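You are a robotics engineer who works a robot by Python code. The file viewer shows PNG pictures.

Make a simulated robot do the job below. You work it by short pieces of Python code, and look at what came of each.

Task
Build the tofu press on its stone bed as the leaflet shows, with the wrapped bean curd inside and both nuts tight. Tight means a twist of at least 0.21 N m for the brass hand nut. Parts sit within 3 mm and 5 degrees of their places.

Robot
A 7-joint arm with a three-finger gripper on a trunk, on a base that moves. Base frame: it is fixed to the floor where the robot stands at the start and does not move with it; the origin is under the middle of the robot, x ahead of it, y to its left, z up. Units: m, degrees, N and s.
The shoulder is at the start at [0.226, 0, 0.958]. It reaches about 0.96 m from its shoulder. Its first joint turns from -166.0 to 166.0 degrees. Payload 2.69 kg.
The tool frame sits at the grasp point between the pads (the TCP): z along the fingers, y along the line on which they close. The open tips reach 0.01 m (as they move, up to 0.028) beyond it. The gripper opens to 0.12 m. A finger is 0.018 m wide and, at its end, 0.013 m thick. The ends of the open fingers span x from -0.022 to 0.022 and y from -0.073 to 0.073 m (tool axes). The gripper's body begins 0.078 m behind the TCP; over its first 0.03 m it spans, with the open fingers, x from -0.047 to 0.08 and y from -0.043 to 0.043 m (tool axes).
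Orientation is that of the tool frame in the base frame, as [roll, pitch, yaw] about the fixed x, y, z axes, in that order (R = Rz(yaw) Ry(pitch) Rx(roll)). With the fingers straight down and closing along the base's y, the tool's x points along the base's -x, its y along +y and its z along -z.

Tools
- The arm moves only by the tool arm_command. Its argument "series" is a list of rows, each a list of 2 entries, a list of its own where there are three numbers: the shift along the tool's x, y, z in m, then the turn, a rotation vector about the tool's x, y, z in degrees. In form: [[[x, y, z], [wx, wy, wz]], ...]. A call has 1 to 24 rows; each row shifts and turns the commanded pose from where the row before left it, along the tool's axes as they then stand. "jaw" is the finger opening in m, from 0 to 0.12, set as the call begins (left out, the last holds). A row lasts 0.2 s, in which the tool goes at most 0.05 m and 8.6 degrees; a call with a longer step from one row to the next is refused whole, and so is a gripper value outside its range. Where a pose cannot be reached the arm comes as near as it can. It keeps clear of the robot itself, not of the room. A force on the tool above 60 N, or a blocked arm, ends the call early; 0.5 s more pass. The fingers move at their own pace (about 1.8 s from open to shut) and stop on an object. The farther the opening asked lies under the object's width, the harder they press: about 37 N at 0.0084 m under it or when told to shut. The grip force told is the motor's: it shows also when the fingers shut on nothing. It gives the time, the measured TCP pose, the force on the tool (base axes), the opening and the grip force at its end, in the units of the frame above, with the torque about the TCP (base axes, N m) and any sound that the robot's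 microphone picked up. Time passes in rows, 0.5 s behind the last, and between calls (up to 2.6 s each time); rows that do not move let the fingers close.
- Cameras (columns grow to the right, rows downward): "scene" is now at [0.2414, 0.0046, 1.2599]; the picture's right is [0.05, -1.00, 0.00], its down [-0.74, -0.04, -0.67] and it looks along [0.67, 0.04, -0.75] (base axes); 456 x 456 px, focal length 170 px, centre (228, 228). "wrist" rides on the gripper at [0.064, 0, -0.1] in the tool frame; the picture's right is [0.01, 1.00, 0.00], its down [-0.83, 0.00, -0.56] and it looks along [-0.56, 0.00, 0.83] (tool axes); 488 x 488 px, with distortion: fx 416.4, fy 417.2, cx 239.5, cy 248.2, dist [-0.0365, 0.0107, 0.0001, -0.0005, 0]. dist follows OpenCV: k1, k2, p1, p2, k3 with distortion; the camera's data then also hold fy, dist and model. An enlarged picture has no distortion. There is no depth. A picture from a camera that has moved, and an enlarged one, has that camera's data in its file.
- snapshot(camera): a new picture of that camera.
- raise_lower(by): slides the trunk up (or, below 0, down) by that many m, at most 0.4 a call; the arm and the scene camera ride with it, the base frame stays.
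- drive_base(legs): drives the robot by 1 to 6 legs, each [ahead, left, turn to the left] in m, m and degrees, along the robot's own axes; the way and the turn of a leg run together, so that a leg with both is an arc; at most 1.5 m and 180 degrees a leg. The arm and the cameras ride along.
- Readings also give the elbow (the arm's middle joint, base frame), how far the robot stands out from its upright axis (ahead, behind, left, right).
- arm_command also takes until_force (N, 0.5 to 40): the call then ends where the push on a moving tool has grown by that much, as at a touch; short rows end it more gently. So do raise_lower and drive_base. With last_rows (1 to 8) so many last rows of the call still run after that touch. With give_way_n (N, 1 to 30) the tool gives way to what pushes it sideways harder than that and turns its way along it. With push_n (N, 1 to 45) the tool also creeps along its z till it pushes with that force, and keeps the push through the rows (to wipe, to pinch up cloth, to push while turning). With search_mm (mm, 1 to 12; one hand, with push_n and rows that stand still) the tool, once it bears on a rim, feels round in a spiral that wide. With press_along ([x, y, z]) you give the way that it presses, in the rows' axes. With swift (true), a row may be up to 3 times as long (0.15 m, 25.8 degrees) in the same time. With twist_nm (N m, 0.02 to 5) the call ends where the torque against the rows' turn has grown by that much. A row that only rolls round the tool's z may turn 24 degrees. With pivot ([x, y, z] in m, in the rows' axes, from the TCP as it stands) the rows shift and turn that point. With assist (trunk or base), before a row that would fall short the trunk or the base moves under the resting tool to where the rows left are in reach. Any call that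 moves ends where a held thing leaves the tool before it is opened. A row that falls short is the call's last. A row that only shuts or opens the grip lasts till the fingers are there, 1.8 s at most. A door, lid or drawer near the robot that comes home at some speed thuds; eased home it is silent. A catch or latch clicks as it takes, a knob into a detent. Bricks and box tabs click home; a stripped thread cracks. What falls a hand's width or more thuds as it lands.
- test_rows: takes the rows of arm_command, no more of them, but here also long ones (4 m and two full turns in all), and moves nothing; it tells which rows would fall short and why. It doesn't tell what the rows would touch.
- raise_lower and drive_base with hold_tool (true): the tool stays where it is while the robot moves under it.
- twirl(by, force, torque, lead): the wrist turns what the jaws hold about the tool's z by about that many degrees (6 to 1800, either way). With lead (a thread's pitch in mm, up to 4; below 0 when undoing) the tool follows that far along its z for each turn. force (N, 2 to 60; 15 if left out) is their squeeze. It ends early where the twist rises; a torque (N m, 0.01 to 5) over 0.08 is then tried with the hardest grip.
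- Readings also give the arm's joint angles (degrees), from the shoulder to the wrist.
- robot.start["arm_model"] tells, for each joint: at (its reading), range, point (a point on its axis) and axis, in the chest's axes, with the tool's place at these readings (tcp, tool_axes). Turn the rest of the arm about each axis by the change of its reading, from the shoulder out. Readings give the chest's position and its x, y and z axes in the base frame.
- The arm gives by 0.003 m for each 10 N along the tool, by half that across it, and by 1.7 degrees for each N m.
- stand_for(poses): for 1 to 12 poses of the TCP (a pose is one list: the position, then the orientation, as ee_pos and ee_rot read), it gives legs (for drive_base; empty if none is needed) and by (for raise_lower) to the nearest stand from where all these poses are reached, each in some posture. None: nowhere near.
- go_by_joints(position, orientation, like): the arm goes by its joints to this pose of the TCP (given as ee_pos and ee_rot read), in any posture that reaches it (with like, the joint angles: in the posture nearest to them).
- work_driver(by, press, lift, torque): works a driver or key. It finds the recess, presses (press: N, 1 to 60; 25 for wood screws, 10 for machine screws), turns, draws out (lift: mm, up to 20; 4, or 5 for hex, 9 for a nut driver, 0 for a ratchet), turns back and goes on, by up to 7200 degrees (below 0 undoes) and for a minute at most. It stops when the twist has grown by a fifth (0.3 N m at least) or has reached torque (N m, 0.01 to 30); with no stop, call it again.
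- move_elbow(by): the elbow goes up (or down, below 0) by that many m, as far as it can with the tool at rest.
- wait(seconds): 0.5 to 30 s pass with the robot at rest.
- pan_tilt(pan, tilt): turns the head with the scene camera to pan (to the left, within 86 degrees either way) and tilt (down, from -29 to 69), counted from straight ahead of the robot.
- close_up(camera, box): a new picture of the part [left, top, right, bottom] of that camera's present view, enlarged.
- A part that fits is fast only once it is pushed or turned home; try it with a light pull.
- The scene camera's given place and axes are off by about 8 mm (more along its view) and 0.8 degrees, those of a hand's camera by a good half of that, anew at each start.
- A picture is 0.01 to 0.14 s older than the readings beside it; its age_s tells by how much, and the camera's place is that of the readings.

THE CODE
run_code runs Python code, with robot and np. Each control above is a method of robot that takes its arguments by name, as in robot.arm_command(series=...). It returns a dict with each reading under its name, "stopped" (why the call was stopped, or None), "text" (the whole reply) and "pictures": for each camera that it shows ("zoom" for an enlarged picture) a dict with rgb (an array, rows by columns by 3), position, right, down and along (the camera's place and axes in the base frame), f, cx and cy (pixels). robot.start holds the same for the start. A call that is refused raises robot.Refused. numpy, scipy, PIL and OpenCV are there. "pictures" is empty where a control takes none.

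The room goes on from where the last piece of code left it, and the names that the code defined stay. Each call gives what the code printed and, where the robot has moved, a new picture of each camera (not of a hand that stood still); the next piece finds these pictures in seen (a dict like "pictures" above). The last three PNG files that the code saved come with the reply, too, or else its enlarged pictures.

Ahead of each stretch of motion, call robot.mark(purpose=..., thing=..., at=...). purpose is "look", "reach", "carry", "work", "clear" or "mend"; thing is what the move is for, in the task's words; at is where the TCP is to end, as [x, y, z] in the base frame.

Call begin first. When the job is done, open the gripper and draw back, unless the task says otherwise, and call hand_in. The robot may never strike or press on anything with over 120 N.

Request:
begin()

```text
The code runs in /workdir/runs/start0.
clock: 0.0
ee_pos: [0.3779, 0.1852, 0.9974]
ee_rot: [179.9, -0.1, 180.0]
force: [-0.2, 0.3, 0.0]
wrist_torque: [-0.03, -0.01, -0.05]
finger_gap: 0.1201
grip_force: 0.0
joint angles: [20.2, 106.2, -43.1, 130.6, -44.5, 110.4, -53.8]
elbow: [0.5514, -0.0948, 1.0803]
trunk travel left (down, up): [-0.535, 0.078]
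robot x, y, heading: [-0.0018, -0.0025, -0.0]
stands out: [0.631, 0.306, 0.306, 0.306]
chest position: [0.1272, 0.0009, 0.9592]
chest axes: [[1.0, 0.0, 0.0], [0.0, 1.0, 0.0], [0.0, 0.0, 1.0]]
head pan, tilt: [3.1, 48.2]
at 0 s; pictures: scene, wrist
```

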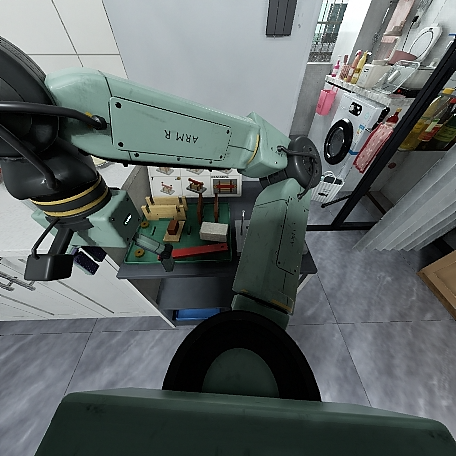

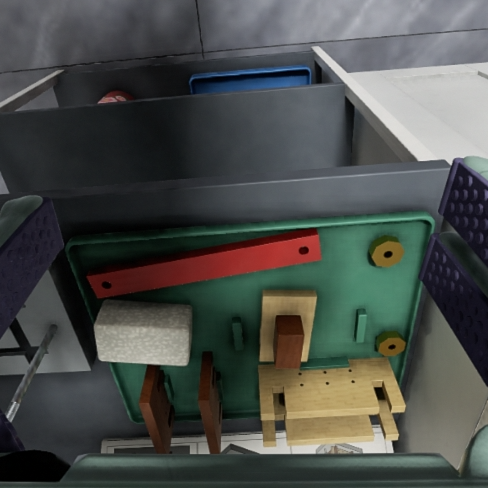

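```python
print(robot.start.keys())
print(robot.start['arm_model'])
for k,v in robot.start['pictures'].items():
    print(k,{a:b for a,b in v.items() if a!='rgb'})
r=robot.close_up(camera='scene',box=[130,150,270,290])
r=robot.close_up(camera='scene',box=[145,150,245,210])
print(r.keys(), r['text'])
```

```text
dict_keys(['stopped', 'text', 'clock', 'ee_pos', 'ee_rot', 'force', 'wrist_torque', 'finger_gap', 'grip_force', 'joint angles', 'elbow', 'trunk travel left (down, up)', 'robot x, y, heading', 'stands out', 'chest position', 'chest axes', 'head pan, tilt', 'pictures', 'arm_model'])
{'at': [20.18, 106.25, -43.11, 130.62, -44.49, 110.41, -53.75], 'range': [[-164.0, 164.0], [-66.0, 124.0], [-147.0, 147.0], [2.0, 147.0], [-164.0, 164.0], [-115.0, 115.0], [-172.0, 172.0]], 'point': [[0.1, 0.0, 0.1], [0.1, 0.0, 0.0], [0.1973, -0.0358, 0.0302], [0.426, -0.0941, 0.1254], [0.3874, 0.0005, 0.1893], [0.252, 0.1855, 0.275], [0.2519, 0.1856, 0.205]], 'axis': [[0.0, 0.0, -1.0], [-0.345, -0.9386, 0.0], [0.9011, -0.3312, 0.2798], [-0.4313, -0.6192, 0.6562], [-0.5532, 0.756, 0.3499], [-0.8071, -0.5904, -0.0005], [-0.0003, 0.0013, -1.0]], 'slides': [False, False, False, False, False, False, False], 'tcp': [0.2519, 0.1859, 0.0396], 'tool_axes': [[-1.0, 0.0011, 0.0004], [0.0011, 1.0, 0.0013], [-0.0003, 0.0013, -1.0]]}
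scene {'position': array([0.2414, 0.0046, 1.2599]), 'right': array([ 0.0535, -0.9986,  0.    ]), 'down': array([-0.7449, -0.0399, -0.6659]), 'along': array([ 0.665 ,  0.0357, -0.746 ]), 'f': 170.0, 'cx': 228.0, 'cy': 228.0, 'age_s': 0.125}
wrist {'position': array([0.3126, 0.1862, 1.0969]), 'right': array([-3.5e-03,  1.0e+00,  5.0e-04]), 'down': array([0.8311, 0.0025, 0.556 ]), 'along': array([ 0.556 ,  0.0023, -0.8311]), 'f': 416.4, 'cx': 239.5, 'cy': 248.2, 'fy': 417.2, 'dist': array([-0.0365,  0.0107,  0.0001, -0.0005,  0.    ]), 'model': 'radial', 'age_s': 0.112}
dict_keys(['stopped', 'text', '4.56 times; it has an f, cx and cy of its own', 'pictures']) 4.56 times; it has an f, cx and cy of its own
at 0 s; pictures: 002_zoom.png, 003_zoom.png
```

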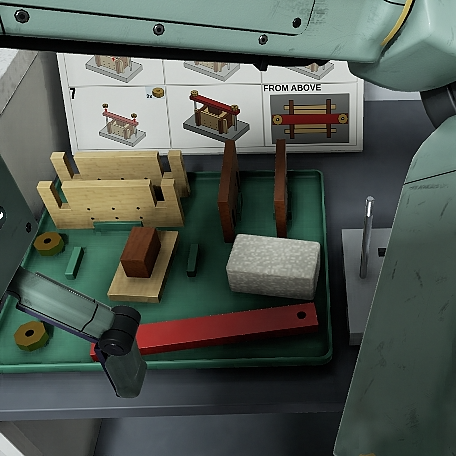

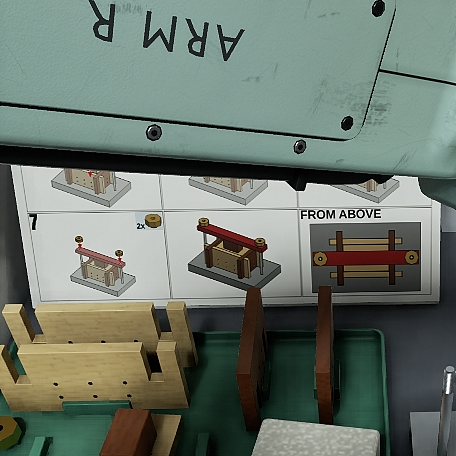

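```python
import cv2
from PIL import Image
from scipy.spatial.transform import Rotation as Rot
def ray(p,u,v):
    if 'dist' in p and p.get('dist') is not None:
        K=np.array([[p['f'],0,p['cx']],[0,p.get('fy',p['f']),p['cy']],[0,0,1]])
        x,y=cv2.undistortPoints(np.array([[[u,v]]],float),K,np.array(p['dist']))[0,0]
    else:
        x=(u-p['cx'])/p['f'];y=(v-p['cy'])/p.get('fy',p['f'])
    d=np.array(p['along'])+x*np.array(p['right'])+y*np.array(p['down'])
    return np.array(p['position']),d/np.linalg.norm(d)
def onz(p,u,v,z):
    o,d=ray(p,u,v);return o+d*(z-o[2])/d[2]
def tri(*obs):
    A=np.zeros((3,3));b=np.zeros(3);rs=[]
    for p,u,v in obs:
        o,d=ray(p,u,v);M=np.eye(3)-np.outer(d,d);A+=M;b+=M@o;rs.append((o,M))
    X=np.linalg.solve(A,b)
    return X.round(4),[round(float(np.linalg.norm(M@(X-o))),4) for o,M in rs]
def proj(p,X):
    X=np.atleast_2d(X)-p['position']
    c=np.stack([X@p['right'],X@p['down'],X@p['along']],1)
    x=c[:,0]/c[:,2];y=c[:,1]/c[:,2]
    if p.get('dist') is not None:
        k1,k2,p1,p2,k3=p['dist'];r2=x*x+y*y;f=1+k1*r2+k2*r2*r2+k3*r2**3
        x,y=x*f+2*p1*x*y+p2*(r2+2*x*x),y*f+p1*(r2+2*y*y)+2*p2*x*y
    return np.stack([p['cx']+p['f']*x,p['cy']+p.get('fy',p['f'])*y],1)
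def zoom(cam,box):
    return robot.close_up(camera=cam,box=box)['pictures']['zoom']
S0=robot.start['pictures']['scene'];W0=robot.start['pictures']['wrist']
sz=zoom('scene',[130,190,210,270])
wz=zoom('wrist',[230,220,450,440])
wz2=zoom('wrist',[0,230,250,480])
print({a:b for a,b in sz.items() if a!='rgb'},sz['rgb'].shape)
print({a:b for a,b in wz.items() if a!='rgb'},wz['rgb'].shape)
```

```text
{'position': array([0.2414, 0.0046, 1.2599]), 'right': array([ 0.0535, -0.9986,  0.    ]), 'down': array([-0.7449, -0.0399, -0.6659]), 'along': array([ 0.665 ,  0.0357, -0.746 ]), 'f': 969.2, 'cx': 558.6, 'cy': 216.6, 'age_s': 0.125} (456, 456, 3)
{'position': array([0.3126, 0.1862, 1.0969]), 'right': array([-3.5e-03,  1.0e+00,  5.0e-04]), 'down': array([0.8311, 0.0025, 0.556 ]), 'along': array([ 0.556 ,  0.0023, -0.8311]), 'f': 909.5, 'cx': 20.8, 'cy': 62.5, 'age_s': 0.112} (488, 488, 3)
at 0 s; pictures: 004_zoom.png, 005_zoom.png, 006_zoom.png
```

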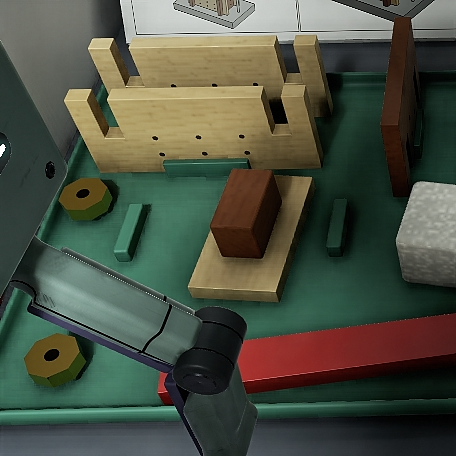

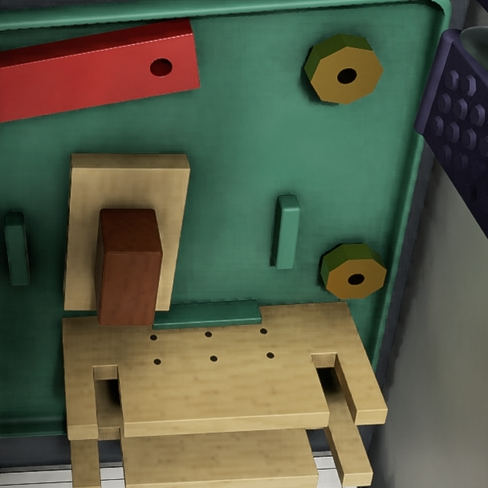

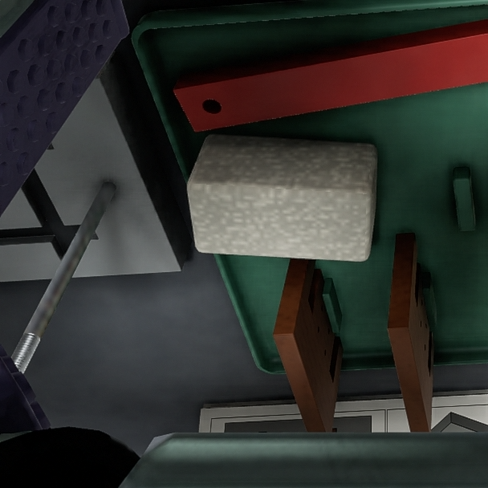

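```python
print('nut near',tri((sz,51,355),(wz,346.5,75.5)))
print('nut far',tri((sz,83,193),(wz,356,279)))
print('hole',tri((sz,155,138),(wz,270,355)))
print('hole',tri((sz,241.5,136),(wz,157,361.5)))
print('lid corner',tri((sz,188,290),(wz,189,168)),tri((sz,277,293),(wz,71,167)))
print('wall top',tri((sz,65,100),(wz,386,410)),tri((sz,307,96),(wz,69,428)))
for by in [0.05,0.2,-0.2]: pass
print(robot.test_rows(series=[[[0,0,0.1],[0,0,0]]])['text'])
```

```text
nut near (array([0.5671, 0.3468, 0.7353]), [0.0046, 0.0046])
nut far (array([0.7199, 0.3881, 0.7233]), [0.0038, 0.0038])
hole (array([0.7558, 0.3367, 0.7493]), [0.0035, 0.0035])
hole (array([0.756 , 0.2693, 0.7543]), [0.0037, 0.0037])
lid corner (array([0.6266, 0.2768, 0.7327]), [0.0035, 0.0035]) (array([0.6247, 0.2146, 0.7353]), [0.004, 0.004])
wall top (array([0.7594, 0.3947, 0.7828]), [0.0028, 0.0028]) (array([0.7667, 0.2158, 0.7891]), [0.0021, 0.0021])
every row is in reach
at 0 s; pictures: scene, wrist
```

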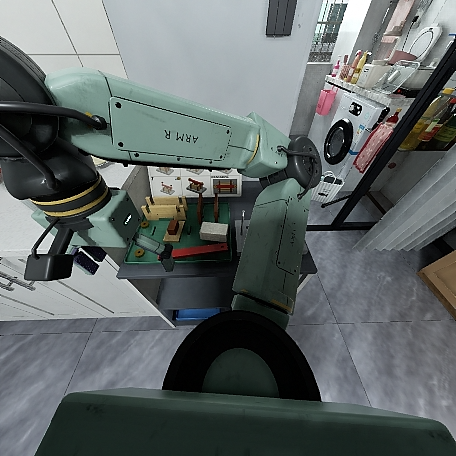

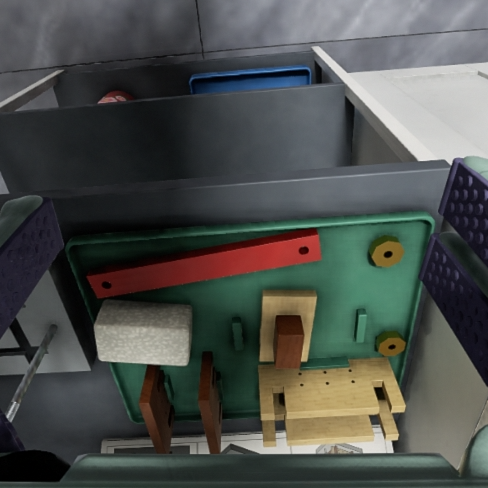

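```python
from scipy.spatial.transform import Slerp
last=robot.start
def Rm(rpy): return Rot.from_euler('xyz',rpy,degrees=True)
def down(yaw=0,pitch=0):
    # yaw 0: tool x = -base x
    return Rot.from_euler('z',yaw,degrees=True)*Rot.from_euler('y',pitch,degrees=True)*Rm([180,0,180])
def cur(): return np.array(last['ee_pos'],float),Rm(last['ee_rot'])
def rows_from(poses,start=None):
    p,R=start or cur();rows=[]
    for q,Q in poses:
        rows.append([R.inv().apply(np.array(q)-p).tolist(),(R.inv()*Q).as_rotvec(degrees=True).tolist()])
        p,R=np.array(q,float),Q
    return rows
def path(way,step=0.035,ang=7.5,start=None,ease=True):
    p,R=start or cur()
    P=[p]+[np.array(w[0],float) for w in way];Rs=[R]
    for w in way: Rs.append(w[1] if w[1] is not None else Rs[-1])
    c=[0]
    for i in range(len(way)):
        st=way[i][2] if len(way[i])>2 else step
        c.append(c[-1]+max(np.linalg.norm(P[i+1]-P[i])/st,np.degrees((Rs[i].inv()*Rs[i+1]).magnitude())/ang,1e-6))
    T=c[-1]
    if ease and T>1.5:
        n=int(np.ceil(T+1));w=np.ones(n);w[0]=w[-1]=0.5
    else:
        n=max(1,int(np.ceil(T)));w=np.ones(n)
    s=np.minimum(np.cumsum(w)/w.sum()*T,T)
    sl=Slerp(c,Rot.concatenate(Rs));P=np.array(P)
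    return [(np.array([np.interp(t,c,P[:,k]) for k in range(3)]),sl(t)) for t in s]
def show(r):
    print('t',r.get('clock'),'pos',r['ee_pos'],'rot',r['ee_rot'],'F',r['force'],'T',r['wrist_torque'],'gap',r['finger_gap'],'grip',r['grip_force'],'stop',r['stopped'])
    print('   q',r['joint angles'],'elbow',r['elbow'],'chest',r['chest position'])
    extra=[k for k in r if k not in robot.start]
    for k in extra: print('   +',k,r[k])
def cmd(rows,**kw):
    global last
    r=robot.arm_command(series=rows,**kw);last=r;show(r);return r
def go(way,step=0.035,ang=7.5,start=None,hold=0,**kw):
    rows=rows_from(path(way,step,ang,start),start)+[[[0,0,0],[0,0,0]]]*hold
    for i in range(0,len(rows),24):
        r=cmd(rows[i:i+24],**kw)
        if r['stopped']: break
    return r
robot.mark(purpose='look',thing='leaflet',at=[0.66,0.22,0.98])
r=go([([0.66,0.22,0.98],down(0))])
print(r['text'])
```

```text
t 2.5 pos [0.6594, 0.2205, 0.9811] rot [-180.0, -0.3, 179.9] F [-0.5, -0.8, -0.2] T [-0.02, -0.02, -0.03] gap 0.1201 grip 0.0 stop None
   q [22.3, 108.6, -68.8, 91.8, -69.2, 109.5, -103.4] elbow [0.5499, -0.0975, 1.0857] chest [0.1272, 0.0009, 0.9593]
   + joints allow a turn about the tool's z of [280.0, -70.0]
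clock: 2.5
ee_pos: [0.6594, 0.2205, 0.9811]
ee_rot: [-180.0, -0.3, 179.9]
force: [-0.5, -0.8, -0.2]
wrist_torque: [-0.02, -0.02, -0.03]
finger_gap: 0.1201
grip_force: 0.0
joint angles: [22.3, 108.6, -68.8, 91.8, -69.2, 109.5, -103.4]
elbow: [0.5499, -0.0975, 1.0857]
joints allow a turn about the tool's z of: [280.0, -70.0]
trunk travel left (down, up): [-0.535, 0.078]
robot x, y, heading: [-0.0018, -0.0025, -0.0]
stands out: [0.707, 0.306, 0.306, 0.306]
chest position: [0.1272, 0.0009, 0.9593]
chest axes: [[1.0, 0.0, -0.0001], [0.0, 1.0, -0.0001], [0.0001, 0.0001, 1.0]]
head pan, tilt: [3.1, 48.2]
at 2 s; pictures: scene, wrist
```

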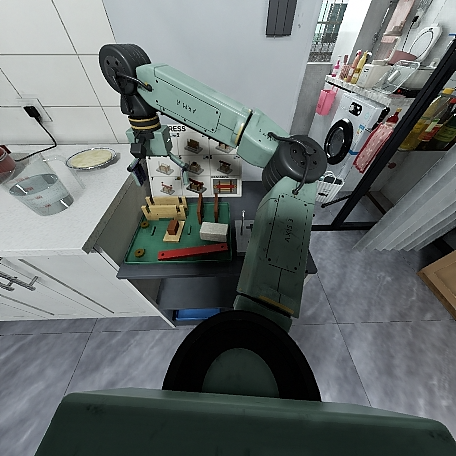

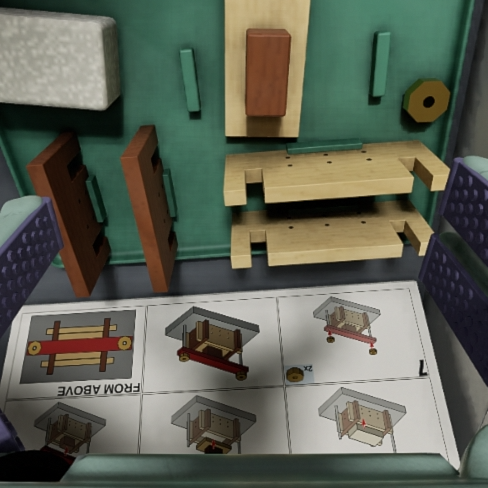

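```python
S1=seen['scene'];W1=seen['wrist']
def save(name,img,rot=False,s=2):
    im=Image.fromarray(np.ascontiguousarray(img[::-1,::-1] if rot else img))
    im.resize((int(im.width*s),int(im.height*s)),Image.LANCZOS).save(name)
a=zoom('scene',[140,110,245,215]);save('a.png',a['rgb'])
b=zoom('wrist',[10,280,270,480]);save('b.png',b['rgb'],True)
c=zoom('wrist',[260,280,440,460]);save('c.png',c['rgb'],True)
```

```text
at 2 s; pictures: a.png, b.png, c.png
```

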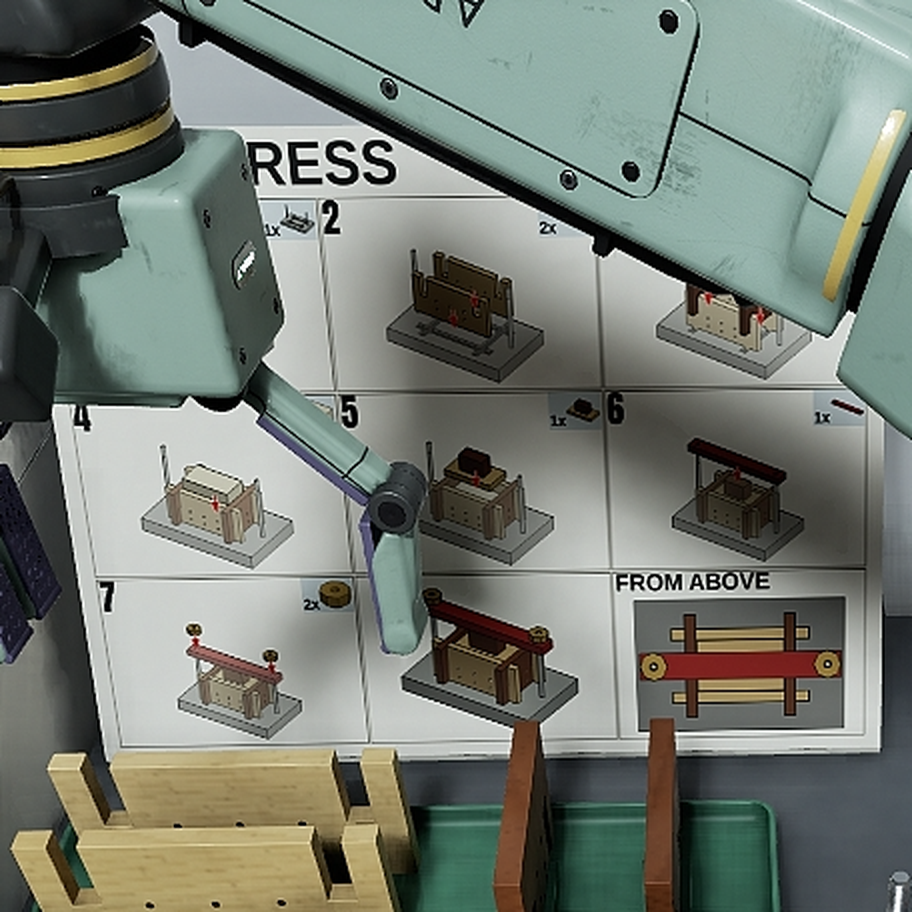

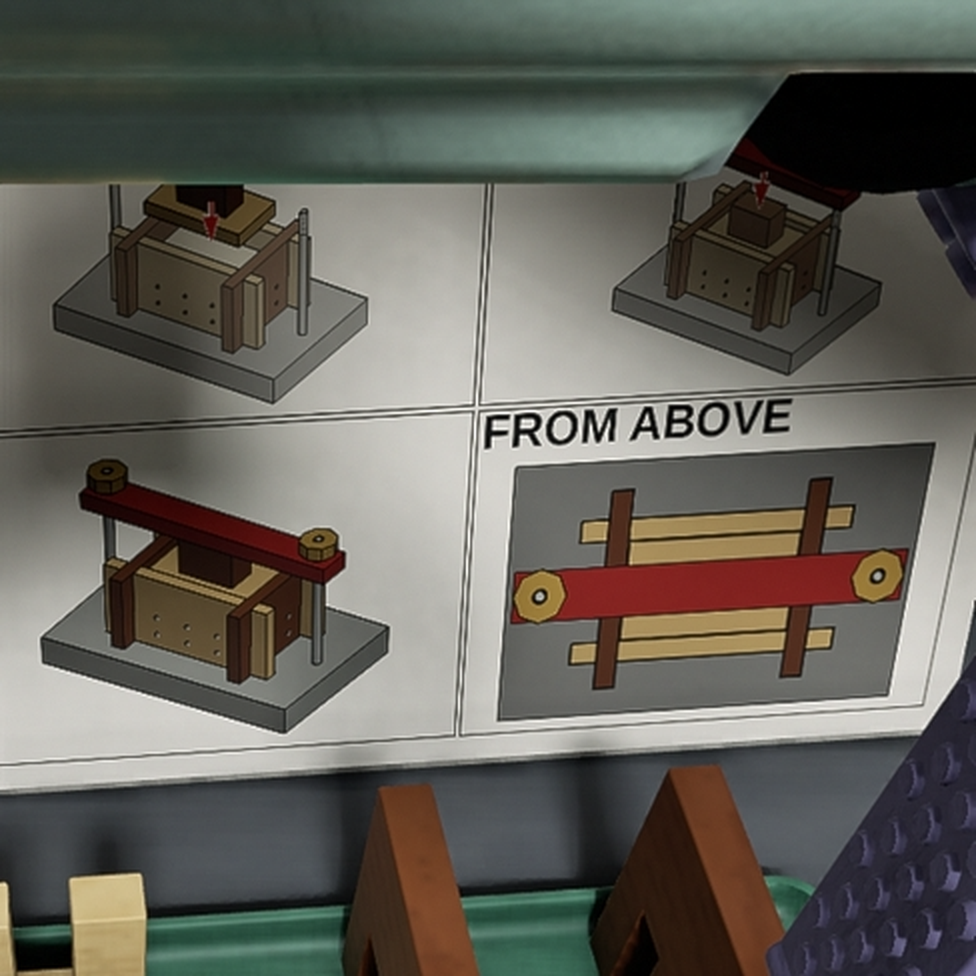

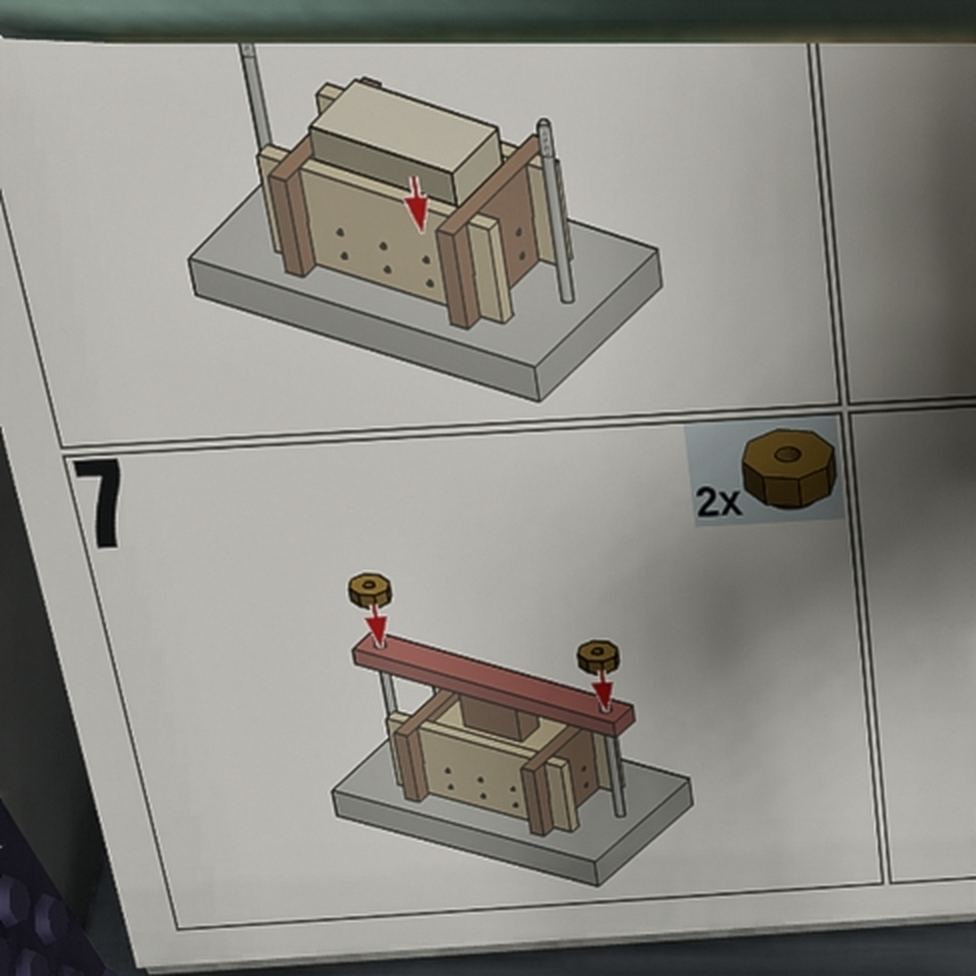

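```python
import time,os,pickle
from PIL import ImageDraw
V={}
def mosaic(name,cam='wrist',box=None,k=4):
    N=488 if cam=='wrist' else 456
    f0,cx0,cy0=(416.4,239.5,248.2) if cam=='wrist' else (170,228,228)
    box=box or [0,0,N,N]
    t=N/k
    def starts(a,b):
        n=max(1,int(np.ceil((b-a-t)/(t-6)))+1)
        return np.clip(np.linspace(a,b-t,n),0,N-t)
    F=f0*k;m=8 if cam=='wrist' else 0
    Wd=int((box[2]-box[0]+2*m)*k);Ht=int((box[3]-box[1]+2*m)*k)
    CX=(cx0-box[0]+m)*k;CY=(cy0-box[1]+m)*k
    acc=np.zeros((Ht,Wd,3),np.float32);ws=np.zeros((Ht,Wd),np.float32)
    e=np.minimum(np.arange(N)+0.01,N-1-np.arange(N)+0.01);wt=np.minimum(np.minimum.outer(e,e),30).astype(np.float32)
    for y in starts(box[1],box[3]):
        for x in starts(box[0],box[2]):
            z=zoom(cam,[float(x),float(y),float(x+t),float(y+t)])
            s=F/z['f']
            M=np.array([[s,0,CX-s*z['cx']+0.5*s-0.5],[0,s,CY-s*z['cy']+0.5*s-0.5]])
            w=cv2.warpAffine(wt,M,(Wd,Ht))
            acc+=cv2.warpAffine(z['rgb'].astype(np.float32),M,(Wd,Ht),flags=cv2.INTER_CUBIC,borderMode=cv2.BORDER_REPLICATE)*w[...,None];ws+=w
    img=np.clip(acc/np.maximum(ws,1e-6)[...,None],0,255).astype(np.uint8)
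    p={a:np.array(z[a]) for a in ('position','right','down','along')}
    p.update(f=F,cx=CX,cy=CY,rgb=img,ee_pos=np.array(last['ee_pos']),ee_rot=np.array(last['ee_rot']),cam=cam,gap=last['finger_gap'])
    V[name]=p
    return p
def crop(name,box=None,out='a.png',size=960,pts=None,lines=None,gamma=1.0,grid=True):
    p=V[name] if isinstance(name,str) else name
    img=p['rgb'];box=box or [0,0,img.shape[1],img.shape[0]]
    box=[int(b) for b in box]
    if gamma!=1: img=(255*(img/255.)**gamma).astype(np.uint8)
    im=Image.fromarray(img).crop(box);s=size/max(im.size)
    im=im.resize((round(im.width*s),round(im.height*s)),Image.BICUBIC);d=ImageDraw.Draw(im)
    span=max(box[2]-box[0],box[3]-box[1]);g=200 if span>1200 else 100 if span>500 else 50 if span>220 else 20
    if grid:
        for x in range(-(-box[0]//g)*g,box[2],g):
            X=(x-box[0])*s;d.line([X,0,X,8],fill='yellow');d.text((X+2,8),str(x),fill='yellow')
            for y in range(-(-box[1]//g)*g,box[3],g):
                Y=(y-box[1])*s;d.line([X-2,Y,X+2,Y],fill='cyan');d.line([X,Y-2,X,Y+2],fill='cyan')
        for y in range(-(-box[1]//g)*g,box[3],g):
            Y=(y-box[1])*s;d.line([0,Y,8,Y],fill='yellow');d.text((10,Y-4),str(y),fill='yellow')
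    if pts is not None:
        for u,v in pts:
            X=(u-box[0])*s;Y=(v-box[1])*s;d.ellipse([X-3,Y-3,X+3,Y+3],outline='magenta')
    if lines is not None:
        for L in lines:
            d.line([((u-box[0])*s,(v-box[1])*s) for u,v in L],fill='magenta')
    im.save(out);print(out,'box',box,'scale',round(s,4))
t=time.time();mosaic('w1');print(time.time()-t)
mosaic('s1','scene',[110,170,260,280],6)
crop('w1');crop('s1',out='b.png')
print(os.getcwd())
```

```text
27.296064615249634
a.png box [0, 0, 2016, 2016] scale 0.4762
b.png box [0, 0, 900, 660] scale 1.0667
/workdir/runs/start0
at 2 s; pictures: a.png, b.png
```

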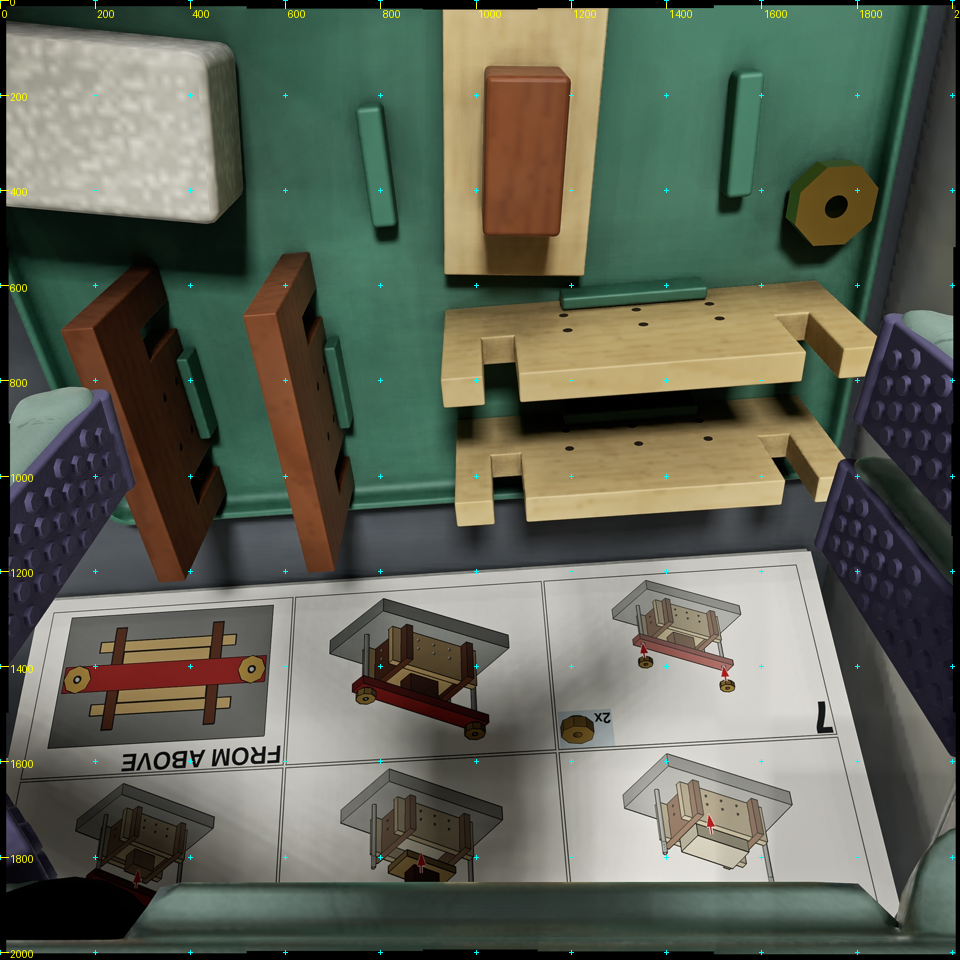

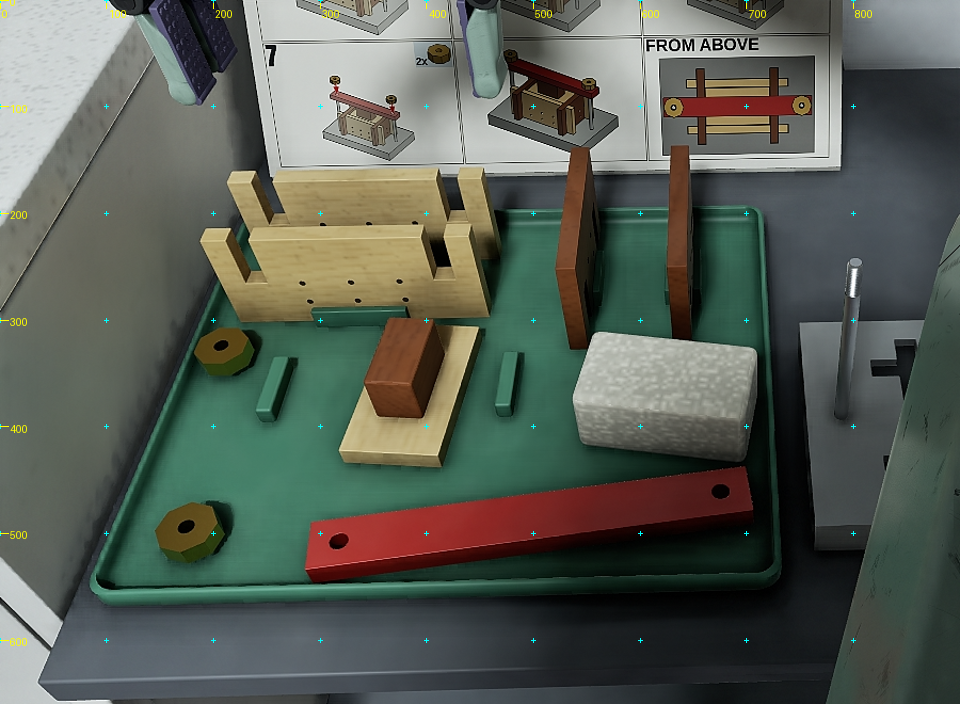

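```python
def blob(p,u,v,r=8,dark=True):
    g=p['rgb'].astype(float).sum(2)
    for _ in range(2):
        x0,y0=int(u-r),int(v-r);w=g[y0:y0+2*r+1,x0:x0+2*r+1]
        bg=np.median(np.r_[w[0],w[-1],w[:,0],w[:,-1]]);d=np.clip((bg-w)/(bg-w.min())-0.3,0,0.4)
        yy,xx=np.mgrid[:w.shape[0],:w.shape[1]]
        u,v=x0+(d*xx).sum()/d.sum()+.5,y0+(d*yy).sum()/d.sum()+.5
    return round(u,2),round(v,2)
for p in (wz,wz2): p.update(ee_pos=np.array(robot.start['ee_pos']),ee_rot=np.array(robot.start['ee_rot']),cam='wrist')
V['wz']=wz;V['wz2']=wz2
OBS={}
h0=[(153,338),(208,334),(264,331),(157,362),(213,358),(270,355)]
h1=np.array([(563,315),(636,309),(709,304),(567,330),(643,324),(719,318)])/0.4762
for i in range(6):
    a=blob(wz,*h0[i],6);b=blob(V['w1'],*h1[i],16)
    OBS['A_h%d'%i]={'wz':a,'w1':b}
    print(a,b,tri((wz,*a),(V['w1'],*b)))
a=blob(wz,356,279,12);b=blob(V['w1'],836/.4762,206/.4762,35);OBS['nutF']={'wz':a,'w1':b};print(tri((wz,*a),(V['w1'],*b)))
crop('w1',[900,560,1380,1140]);crop('w1',[1400,560,1880,1140],'b.png')
crop('w1',[100,500,820,1260],'c.png',gamma=0.7)
```

```text
(np.float64(153.52), np.float64(337.55)) (np.float64(1186.18), np.float64(653.38)) (array([0.7189, 0.2601, 0.7631]), [0.0011, 0.0011])
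(np.float64(208.51), np.float64(334.29)) (np.float64(1335.94), np.float64(643.21)) (array([0.7171, 0.2903, 0.7622]), [0.0013, 0.0013])
(np.float64(263.59), np.float64(331.3)) (np.float64(1483.14), np.float64(631.67)) (array([0.7148, 0.32  , 0.7618]), [0.0018, 0.0018])
(np.float64(157.34), np.float64(361.84)) (np.float64(1192.23), np.float64(693.56)) (array([0.7216, 0.2604, 0.7772]), [0.0014, 0.0014])
(np.float64(213.69), np.float64(358.65)) (np.float64(1351.14), np.float64(681.13)) (array([0.7192, 0.2909, 0.7768]), [0.0013, 0.0013])
(np.float64(270.41), np.float64(355.5)) (np.float64(1511.32), np.float64(668.75)) (array([0.7168, 0.3214, 0.7765]), [0.0012, 0.0012])
(array([0.6772, 0.3652, 0.7585]), [0.001, 0.001])
a.png box [900, 560, 1380, 1140] scale 1.6552
b.png box [1400, 560, 1880, 1140] scale 1.6552
c.png box [100, 500, 820, 1260] scale 1.2632
at 2 s; pictures: a.png, b.png, c.png
```

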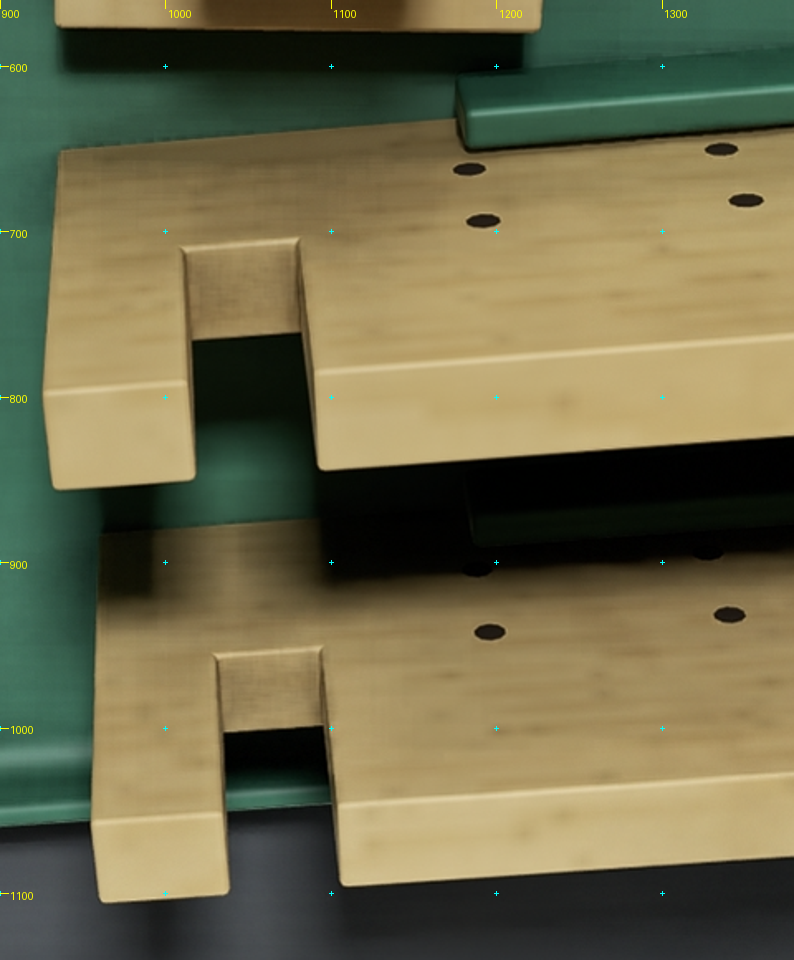

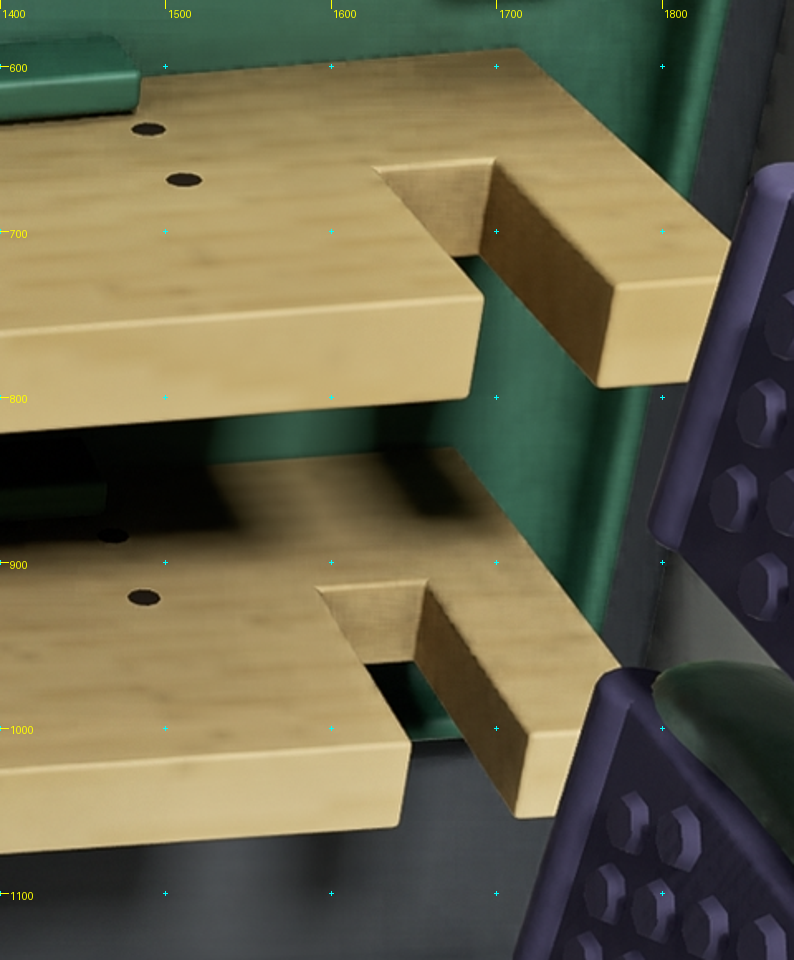

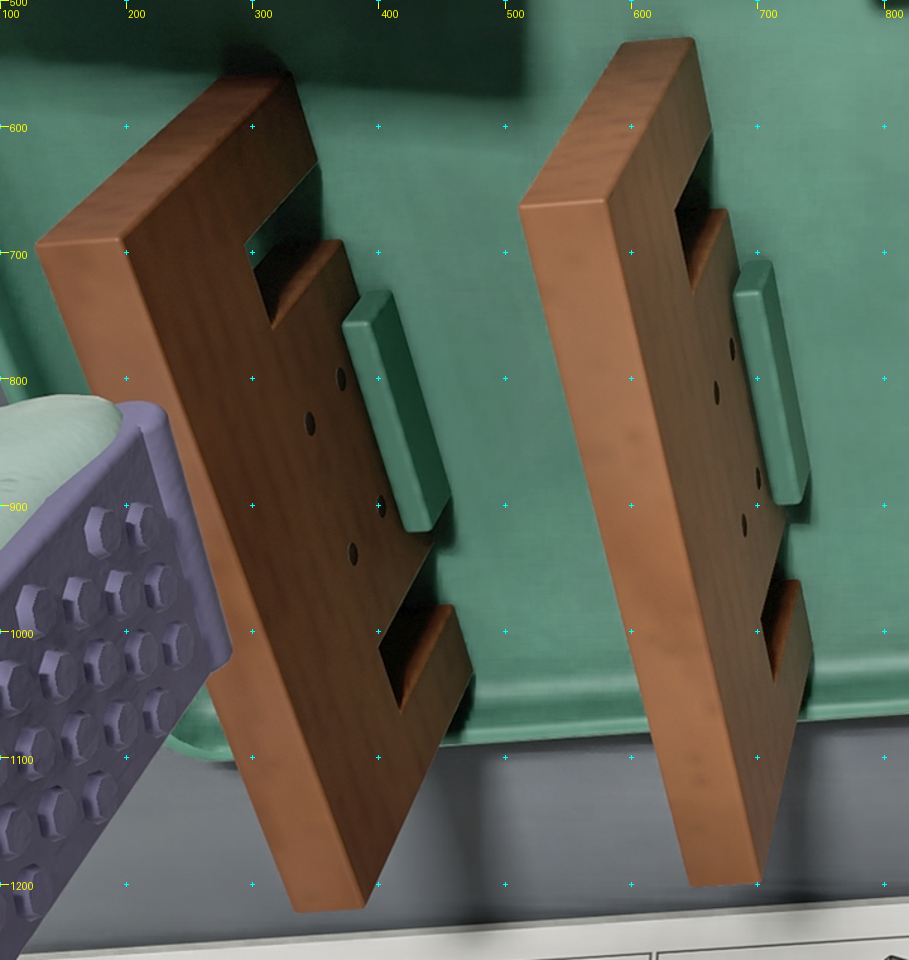

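```python
crop('wz',[50,280,400,488],'a.png');crop('s1',[170,140,490,330],'b.png');crop('s1',[490,120,730,350],'c.png',gamma=0.7)
```

```text
a.png box [50, 280, 400, 488] scale 2.7429
b.png box [170, 140, 490, 330] scale 3.0
c.png box [490, 120, 730, 350] scale 4.0
at 2 s; pictures: a.png, b.png, c.png
```

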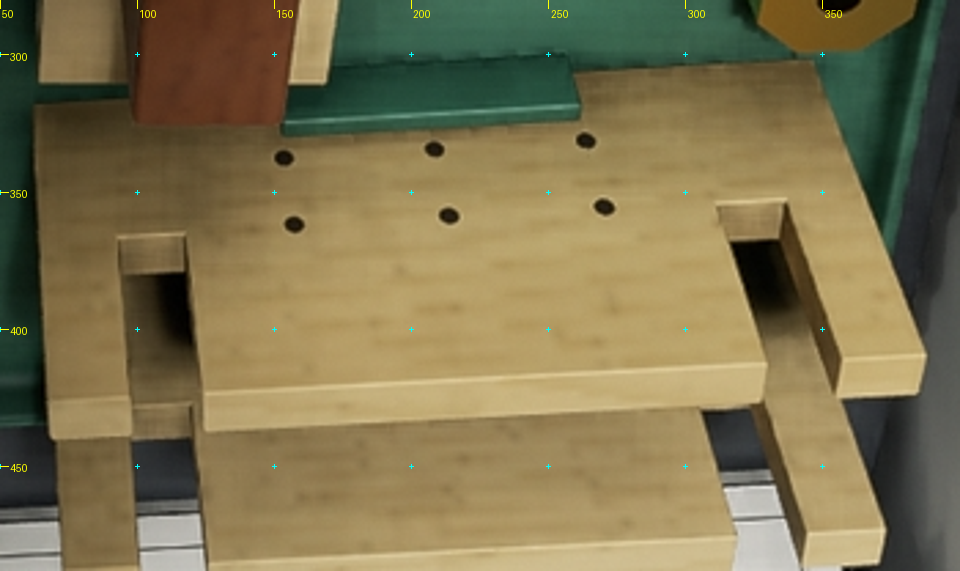

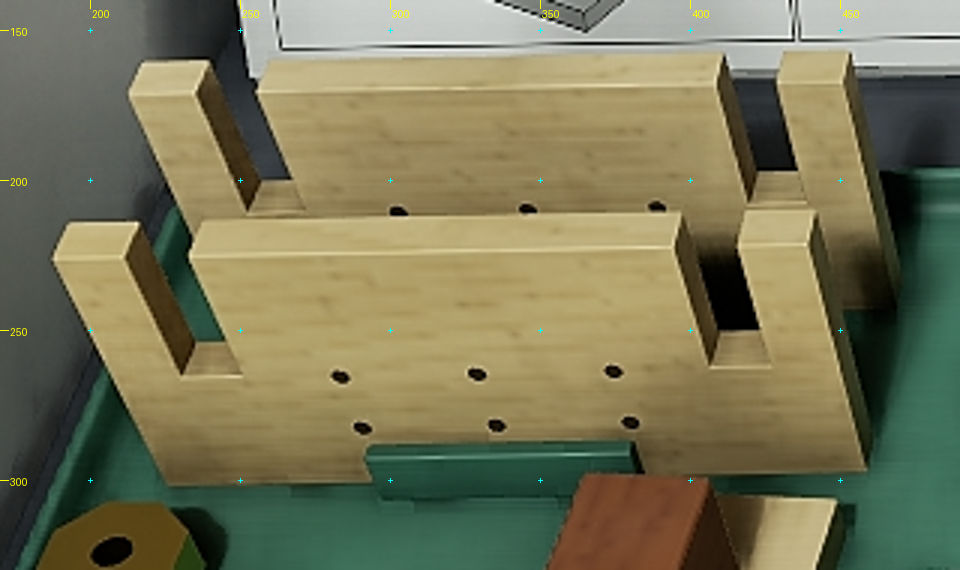

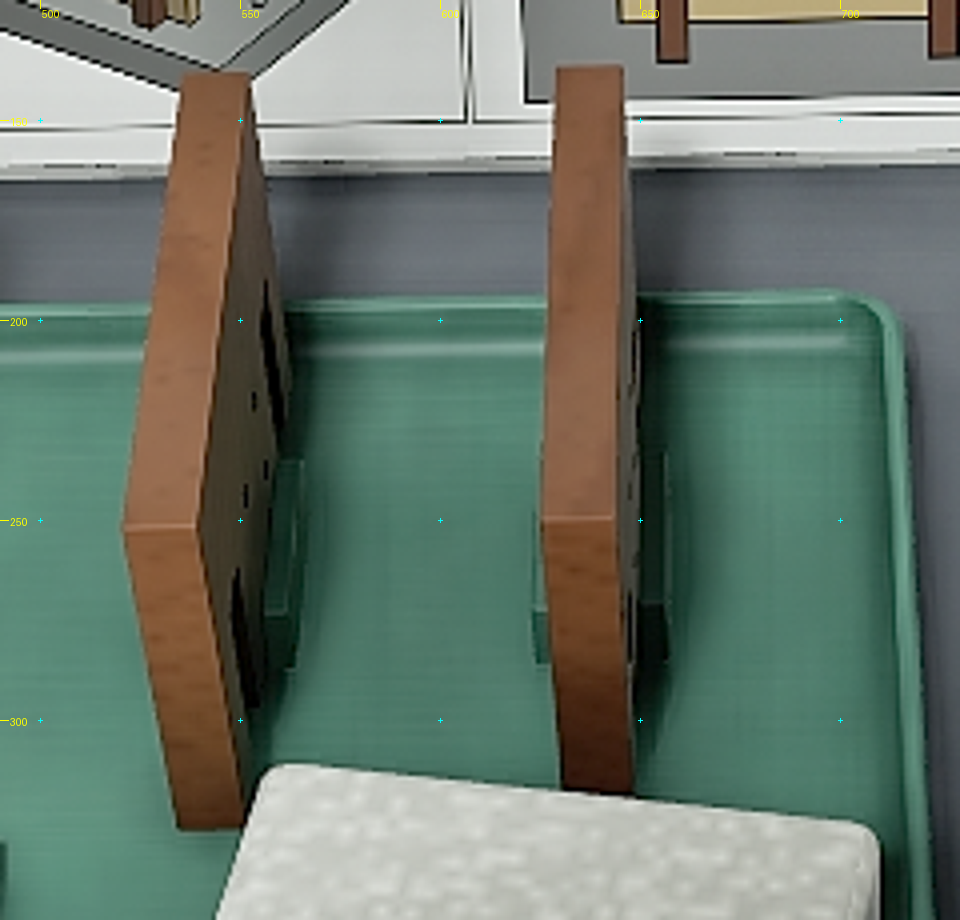

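```python
from scipy.optimize import least_squares
P={};PR={};OB=[]
def par(n,v,s): 
    P[n]=float(v);PR[n]=(float(v),s)
for c,st,sr in (('wrist',0.003,0.35),('scene',0.008,0.8)):
    for a in 'xyz': par(c+'_t'+a,0,st);par(c+'_r'+a,0,sr)
    par(c+'_f',1,0.002)
def addview(n,same=None):
    V[n]['pk']=same or n
    if same is None:
        for a in 'xyz': par(n+'_t'+a,0,0.0003);par(n+'_r'+a,0,0.06)
def camof(n,Q=None):
    Q=Q or P;p=V[n] if isinstance(n,str) else n;c=p.get('cam','wrist');k=p.get('pk')
    R=np.stack([p['right'],p['down'],p['along']],1)
    t=np.array([Q[c+'_t'+a]+(Q[k+'_t'+a] if k else 0) for a in 'xyz'])
    r=np.radians([Q[c+'_r'+a]+(Q[k+'_r'+a] if k else 0) for a in 'xyz'])
    R2=R@cv2.Rodrigues(r)[0]
    return dict(position=p['position']+R@t,right=R2[:,0],down=R2[:,1],along=R2[:,2],f=p['f']*Q[c+'_f'],cx=p['cx'],cy=p['cy'],rgb=p['rgb'])
def place(Q,o,l):
    a=np.radians(Q[o+'_a']);c,s=np.cos(a),np.sin(a)
    return np.array([Q[o+'_x']+c*l[0]-s*l[1],Q[o+'_y']+s*l[0]+c*l[1],Q.get(o+'_z',Q['tray_z'])+l[2]])
def wall_l(Q,kind,ui,wi,zi):
    u=[0,Q[kind+'S']-Q['W']/2,Q[kind+'S']+Q['W']/2,Q[kind+'L']/2][abs(ui)]*np.sign(ui)
    return [u,wi*Q['T']/2,[0,Q[kind+'D'],Q['H']][zi]]
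def wall(o,kind,ui,wi,zi): return lambda Q: place(Q,o,wall_l(Q,kind,ui,wi,zi))
def obj(o,x,y,a,z=None):
    par(o+'_x',x,1);par(o+'_y',y,1);par(o+'_a',a,100)
    if z is not None: par(o+'_z',z,1)
def free(n,X):
    for a,v in zip('xyz',X): par(n+'_'+a,v,1)
    return lambda Q: np.array([Q[n+'_'+a] for a in 'xyz'])
def ob(view,f,uv,sig=1.0,box=(0,0),s=1,tag=''):
    OB.append((view,f,np.array([uv[0]/s+box[0],uv[1]/s+box[1]]),sig,tag))
def resid(Q,obs=None):
    cams={};out=[]
    for view,f,uv,sig,tag in (obs or OB):
        if view not in cams: cams[view]=camof(view,Q)
        q=proj(cams[view],f(Q))
        if len(q)==1: out.append((q[0]-uv)/sig)
        else:
            d=q[1]-q[0];d/=np.linalg.norm(d);e=uv-q[0];out.append(np.array([(d[0]*e[1]-d[1]*e[0])/sig,0]))
    return np.array(out)
SD={}
def solve(showp=(),names=None):
    names=names or list(P);sc=np.array([min(PR[n][1],0.01) if PR[n][1]<=1 and not n[-3:-1]=='_r' else min(PR[n][1],1) for n in names])
    x0=np.array([P[n] for n in names]);m=np.array([PR[n][0] for n in names]);sg=np.array([PR[n][1] for n in names])
    def fun(d):
        x=x0+d*sc;Q=dict(P);Q.update(zip(names,x));r=resid(Q).ravel()
        r=np.sign(r)*np.sqrt(2*4*(np.sqrt(1+r*r/4)-1))
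        return np.r_[r,(x-m)/sg]
    s=least_squares(fun,np.zeros(len(names)),method='lm',diff_step=None,max_nfev=8*(len(names)+1),xtol=1e-5,ftol=1e-5)
    P.update(zip(names,x0+s.x*sc));SD.update(zip(names,np.sqrt(np.diag(np.linalg.inv(s.jac.T@s.jac)))*sc))
    r=resid(P);print('rms',np.sqrt((r**2).mean()).round(2),'bad',[(OB[i][0],OB[i][4],r[i].round(1).tolist()) for i in np.where(np.abs(r).max(1)>3)[0]])
    pp(*showp)
def pp(*pre):
    for k in pre: print('  '.join('%s=%.4f(%.4f)'%(n,P[n],SD.get(n,0)) for n in P if n==k or (k.endswith('_') and n.startswith(k))))
par('tray_z',0.74,1)
for n,v in dict(T=.012,W=.014,H=.06,lL=.16,lS=.058,lD=.03,eL=.12,eS=.035,eD=.03).items(): par(n,v,0.02)
obj('A',0.725,0.29,94.5);obj('B',0.775,0.295,94.5);obj('C',0.76,0.14,4.5);obj('D',0.765,0.07,4.5)
def wobs(view,o,kind,d,box,s,sig=1.0):
    for k,uv in d.items(): ob(view,wall(o,kind,*k),uv,sig,box,s,o+str(k))
wobs('w1','A','l',{(-3,1,0):(60,151),(-3,1,2):(42,393),(-3,-1,2):(52,491),(-2,1,2):(188,383),(-2,-1,2):(196,481),(-1,1,2):(313,373),(-1,-1,2):(318,472),(-2,1,1):(183,249),(-1,1,1):(299,239)},(900,560),1.6552,1.5)
wobs('w1','A','l',{(3,1,0):(518,47),(1,1,1):(373,168),(2,1,1):(495,159),(1,1,2):(485,295),(1,-1,2):(469,398),(2,1,2):(614,286),(2,-1,2):(596,389)},(1400,560),1.6552,1.5)
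wobs('w1','B','l',{(-3,1,0):(100,534),(-3,1,2):(91,822),(-3,-1,2):(99,903),(-2,1,2):(224,814),(-2,-1,2):(230,894),(-1,1,2):(336,804),(-1,-1,2):(340,887),(-2,1,1):(215,655),(-1,1,1):(323,648)},(900,560),1.6552,1.5)
wobs('w1','B','l',{(3,1,0):(455,446),(1,1,1):(316,588),(2,1,1):(427,580),(1,1,2):(412,742),(1,-1,2):(398,827),(2,1,2):(530,733),(2,-1,2):(514,819)},(1400,560),1.6552,1.5)
wobs('w1','C','e',{(-3,-1,2):(519,207),(-3,1,2):(606,203),(3,-1,2):(691,887),(3,1,2):(762,883),(-3,-1,0):(623,42),(-3,1,0):(694,38),(-2,1,0):(712,132),(-1,1,0):(727,209),(-2,1,1):(675,208),(-1,1,1):(693,292),(1,1,1):(761,619),(2,1,1):(774,682),(2,1,0):(800,580),(3,1,0):(813,647)},(100,500),1.2632,1.5)
wobs('w1','D','e',{(-3,-1,2):(34,243),(-3,1,2):(121,239),(3,-1,2):(295,913),(3,1,2):(364,908),(-3,1,0):(291,73),(-2,1,0):(318,163),(-1,1,0):(342,240),(-2,1,1):(243,244),(-1,1,1):(272,328),(1,1,1):(378,648),(2,1,1):(400,710),(2,1,0):(453,605),(3,1,0):(473,671)},(100,500),1.2632,1.5)
wobs('s1','C','e',{(-3,1,2):(122,527),(-3,-1,2):(196,526),(3,1,2):(183,73),(3,-1,2):(249,72),(-3,1,0):(177,830),(-3,-1,0):(243,828)},(490,120),4,.7)
wobs('s1','D','e',{(-3,1,2):(540,520),(-3,-1,2):(615,518),(3,1,2):(557,66),(3,-1,2):(624,65)},(490,120),4,.7)
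wobs('s1','A','l',{(3,1,2):(53,260),(3,-1,2):(69,223),(2,1,2):(124,258),(2,-1,2):(139,222),(1,1,2):(189,257),(1,-1,2):(203,221),(-1,1,2):(673,248),(-1,-1,2):(682,212),(-2,1,2):(738,247),(-2,-1,2):(746,211),(-3,1,2):(809,245),(-3,-1,2):(816,210),(3,1,0):(168,486),(-3,1,0):(866,470)},(170,140),3,.7)
wobs('s1','B','l',{(3,1,2):(129,96),(3,-1,2):(143,61),(2,1,2):(196,94),(2,-1,2):(209,60),(1,1,2):(256,93),(1,-1,2):(268,59),(-1,1,2):(716,86),(-1,-1,2):(724,53),(-2,1,2):(778,85),(-2,-1,2):(785,52),(-3,1,2):(844,84),(-3,-1,2):(851,51)},(170,140),3,.7)
wobs('wz','A','l',{(-3,1,0):(33,104),(3,1,0):(814,60),(-3,1,2):(47,401),(-3,-1,2):(50,439),(-2,1,2):(128,397),(-1,1,2):(202,393),(-1,-1,2):(205,432),(1,1,2):(767,363),(1,-1,2):(763,402),(2,1,2):(841,358),(2,-1,2):(835,398),(3,1,2):(927,353),(3,-1,2):(919,394)},(50,280),2.7429,.7)
wobs('wz','B','l',{(1,1,2):(737,535),(2,1,2):(807,532),(3,1,2):(886,529),(3,-1,2):(880,564)},(50,280),2.7429,.7)
for n in ('wz','w1','s1'): addview(n)
addview('wz2','wz')
t=time.time();solve(['wrist_','scene_','tray_z','T','W','H','lL','lS','lD','eL','eS','eD','A_','B_','C_','D_']);print(time.time()-t)
```

```text
rms 0.46 bad []
wrist_tx=-0.0008(0.0028)  wrist_rx=-0.2139(0.0898)  wrist_ty=0.0007(0.0028)  wrist_ry=-0.1942(0.0938)  wrist_tz=0.0001(0.0028)  wrist_rz=0.4446(0.1282)  wrist_f=0.9997(0.0018)
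scene_tx=-0.0060(0.0033)  scene_rx=-0.2751(0.1686)  scene_ty=0.0047(0.0033)  scene_ry=0.3006(0.1853)  scene_tz=-0.0011(0.0034)  scene_rz=0.1669(0.1387)  scene_f=1.0000(0.0020)
tray_z=0.7467(0.0030)
T=0.0118(0.0001)
W=0.0135(0.0001)
H=0.0698(0.0003)
lL=0.1614(0.0005)
lS=0.0587(0.0002)
lD=0.0342(0.0003)
eL=0.1169(0.0004)
eS=0.0365(0.0002)
eD=0.0348(0.0003)
A_x=0.7265(0.0029)  A_y=0.2881(0.0029)  A_a=94.5382(0.1694)
B_x=0.7819(0.0030)  B_y=0.2924(0.0029)  B_a=94.4983(0.1778)
C_x=0.7598(0.0030)  C_y=0.1487(0.0029)  C_a=4.3906(0.1795)
D_x=0.7650(0.0030)  D_y=0.0830(0.0030)  D_a=4.3549(0.1869)
2.38564133644104
at 2 s; pictures: none, as the robot has not moved
```

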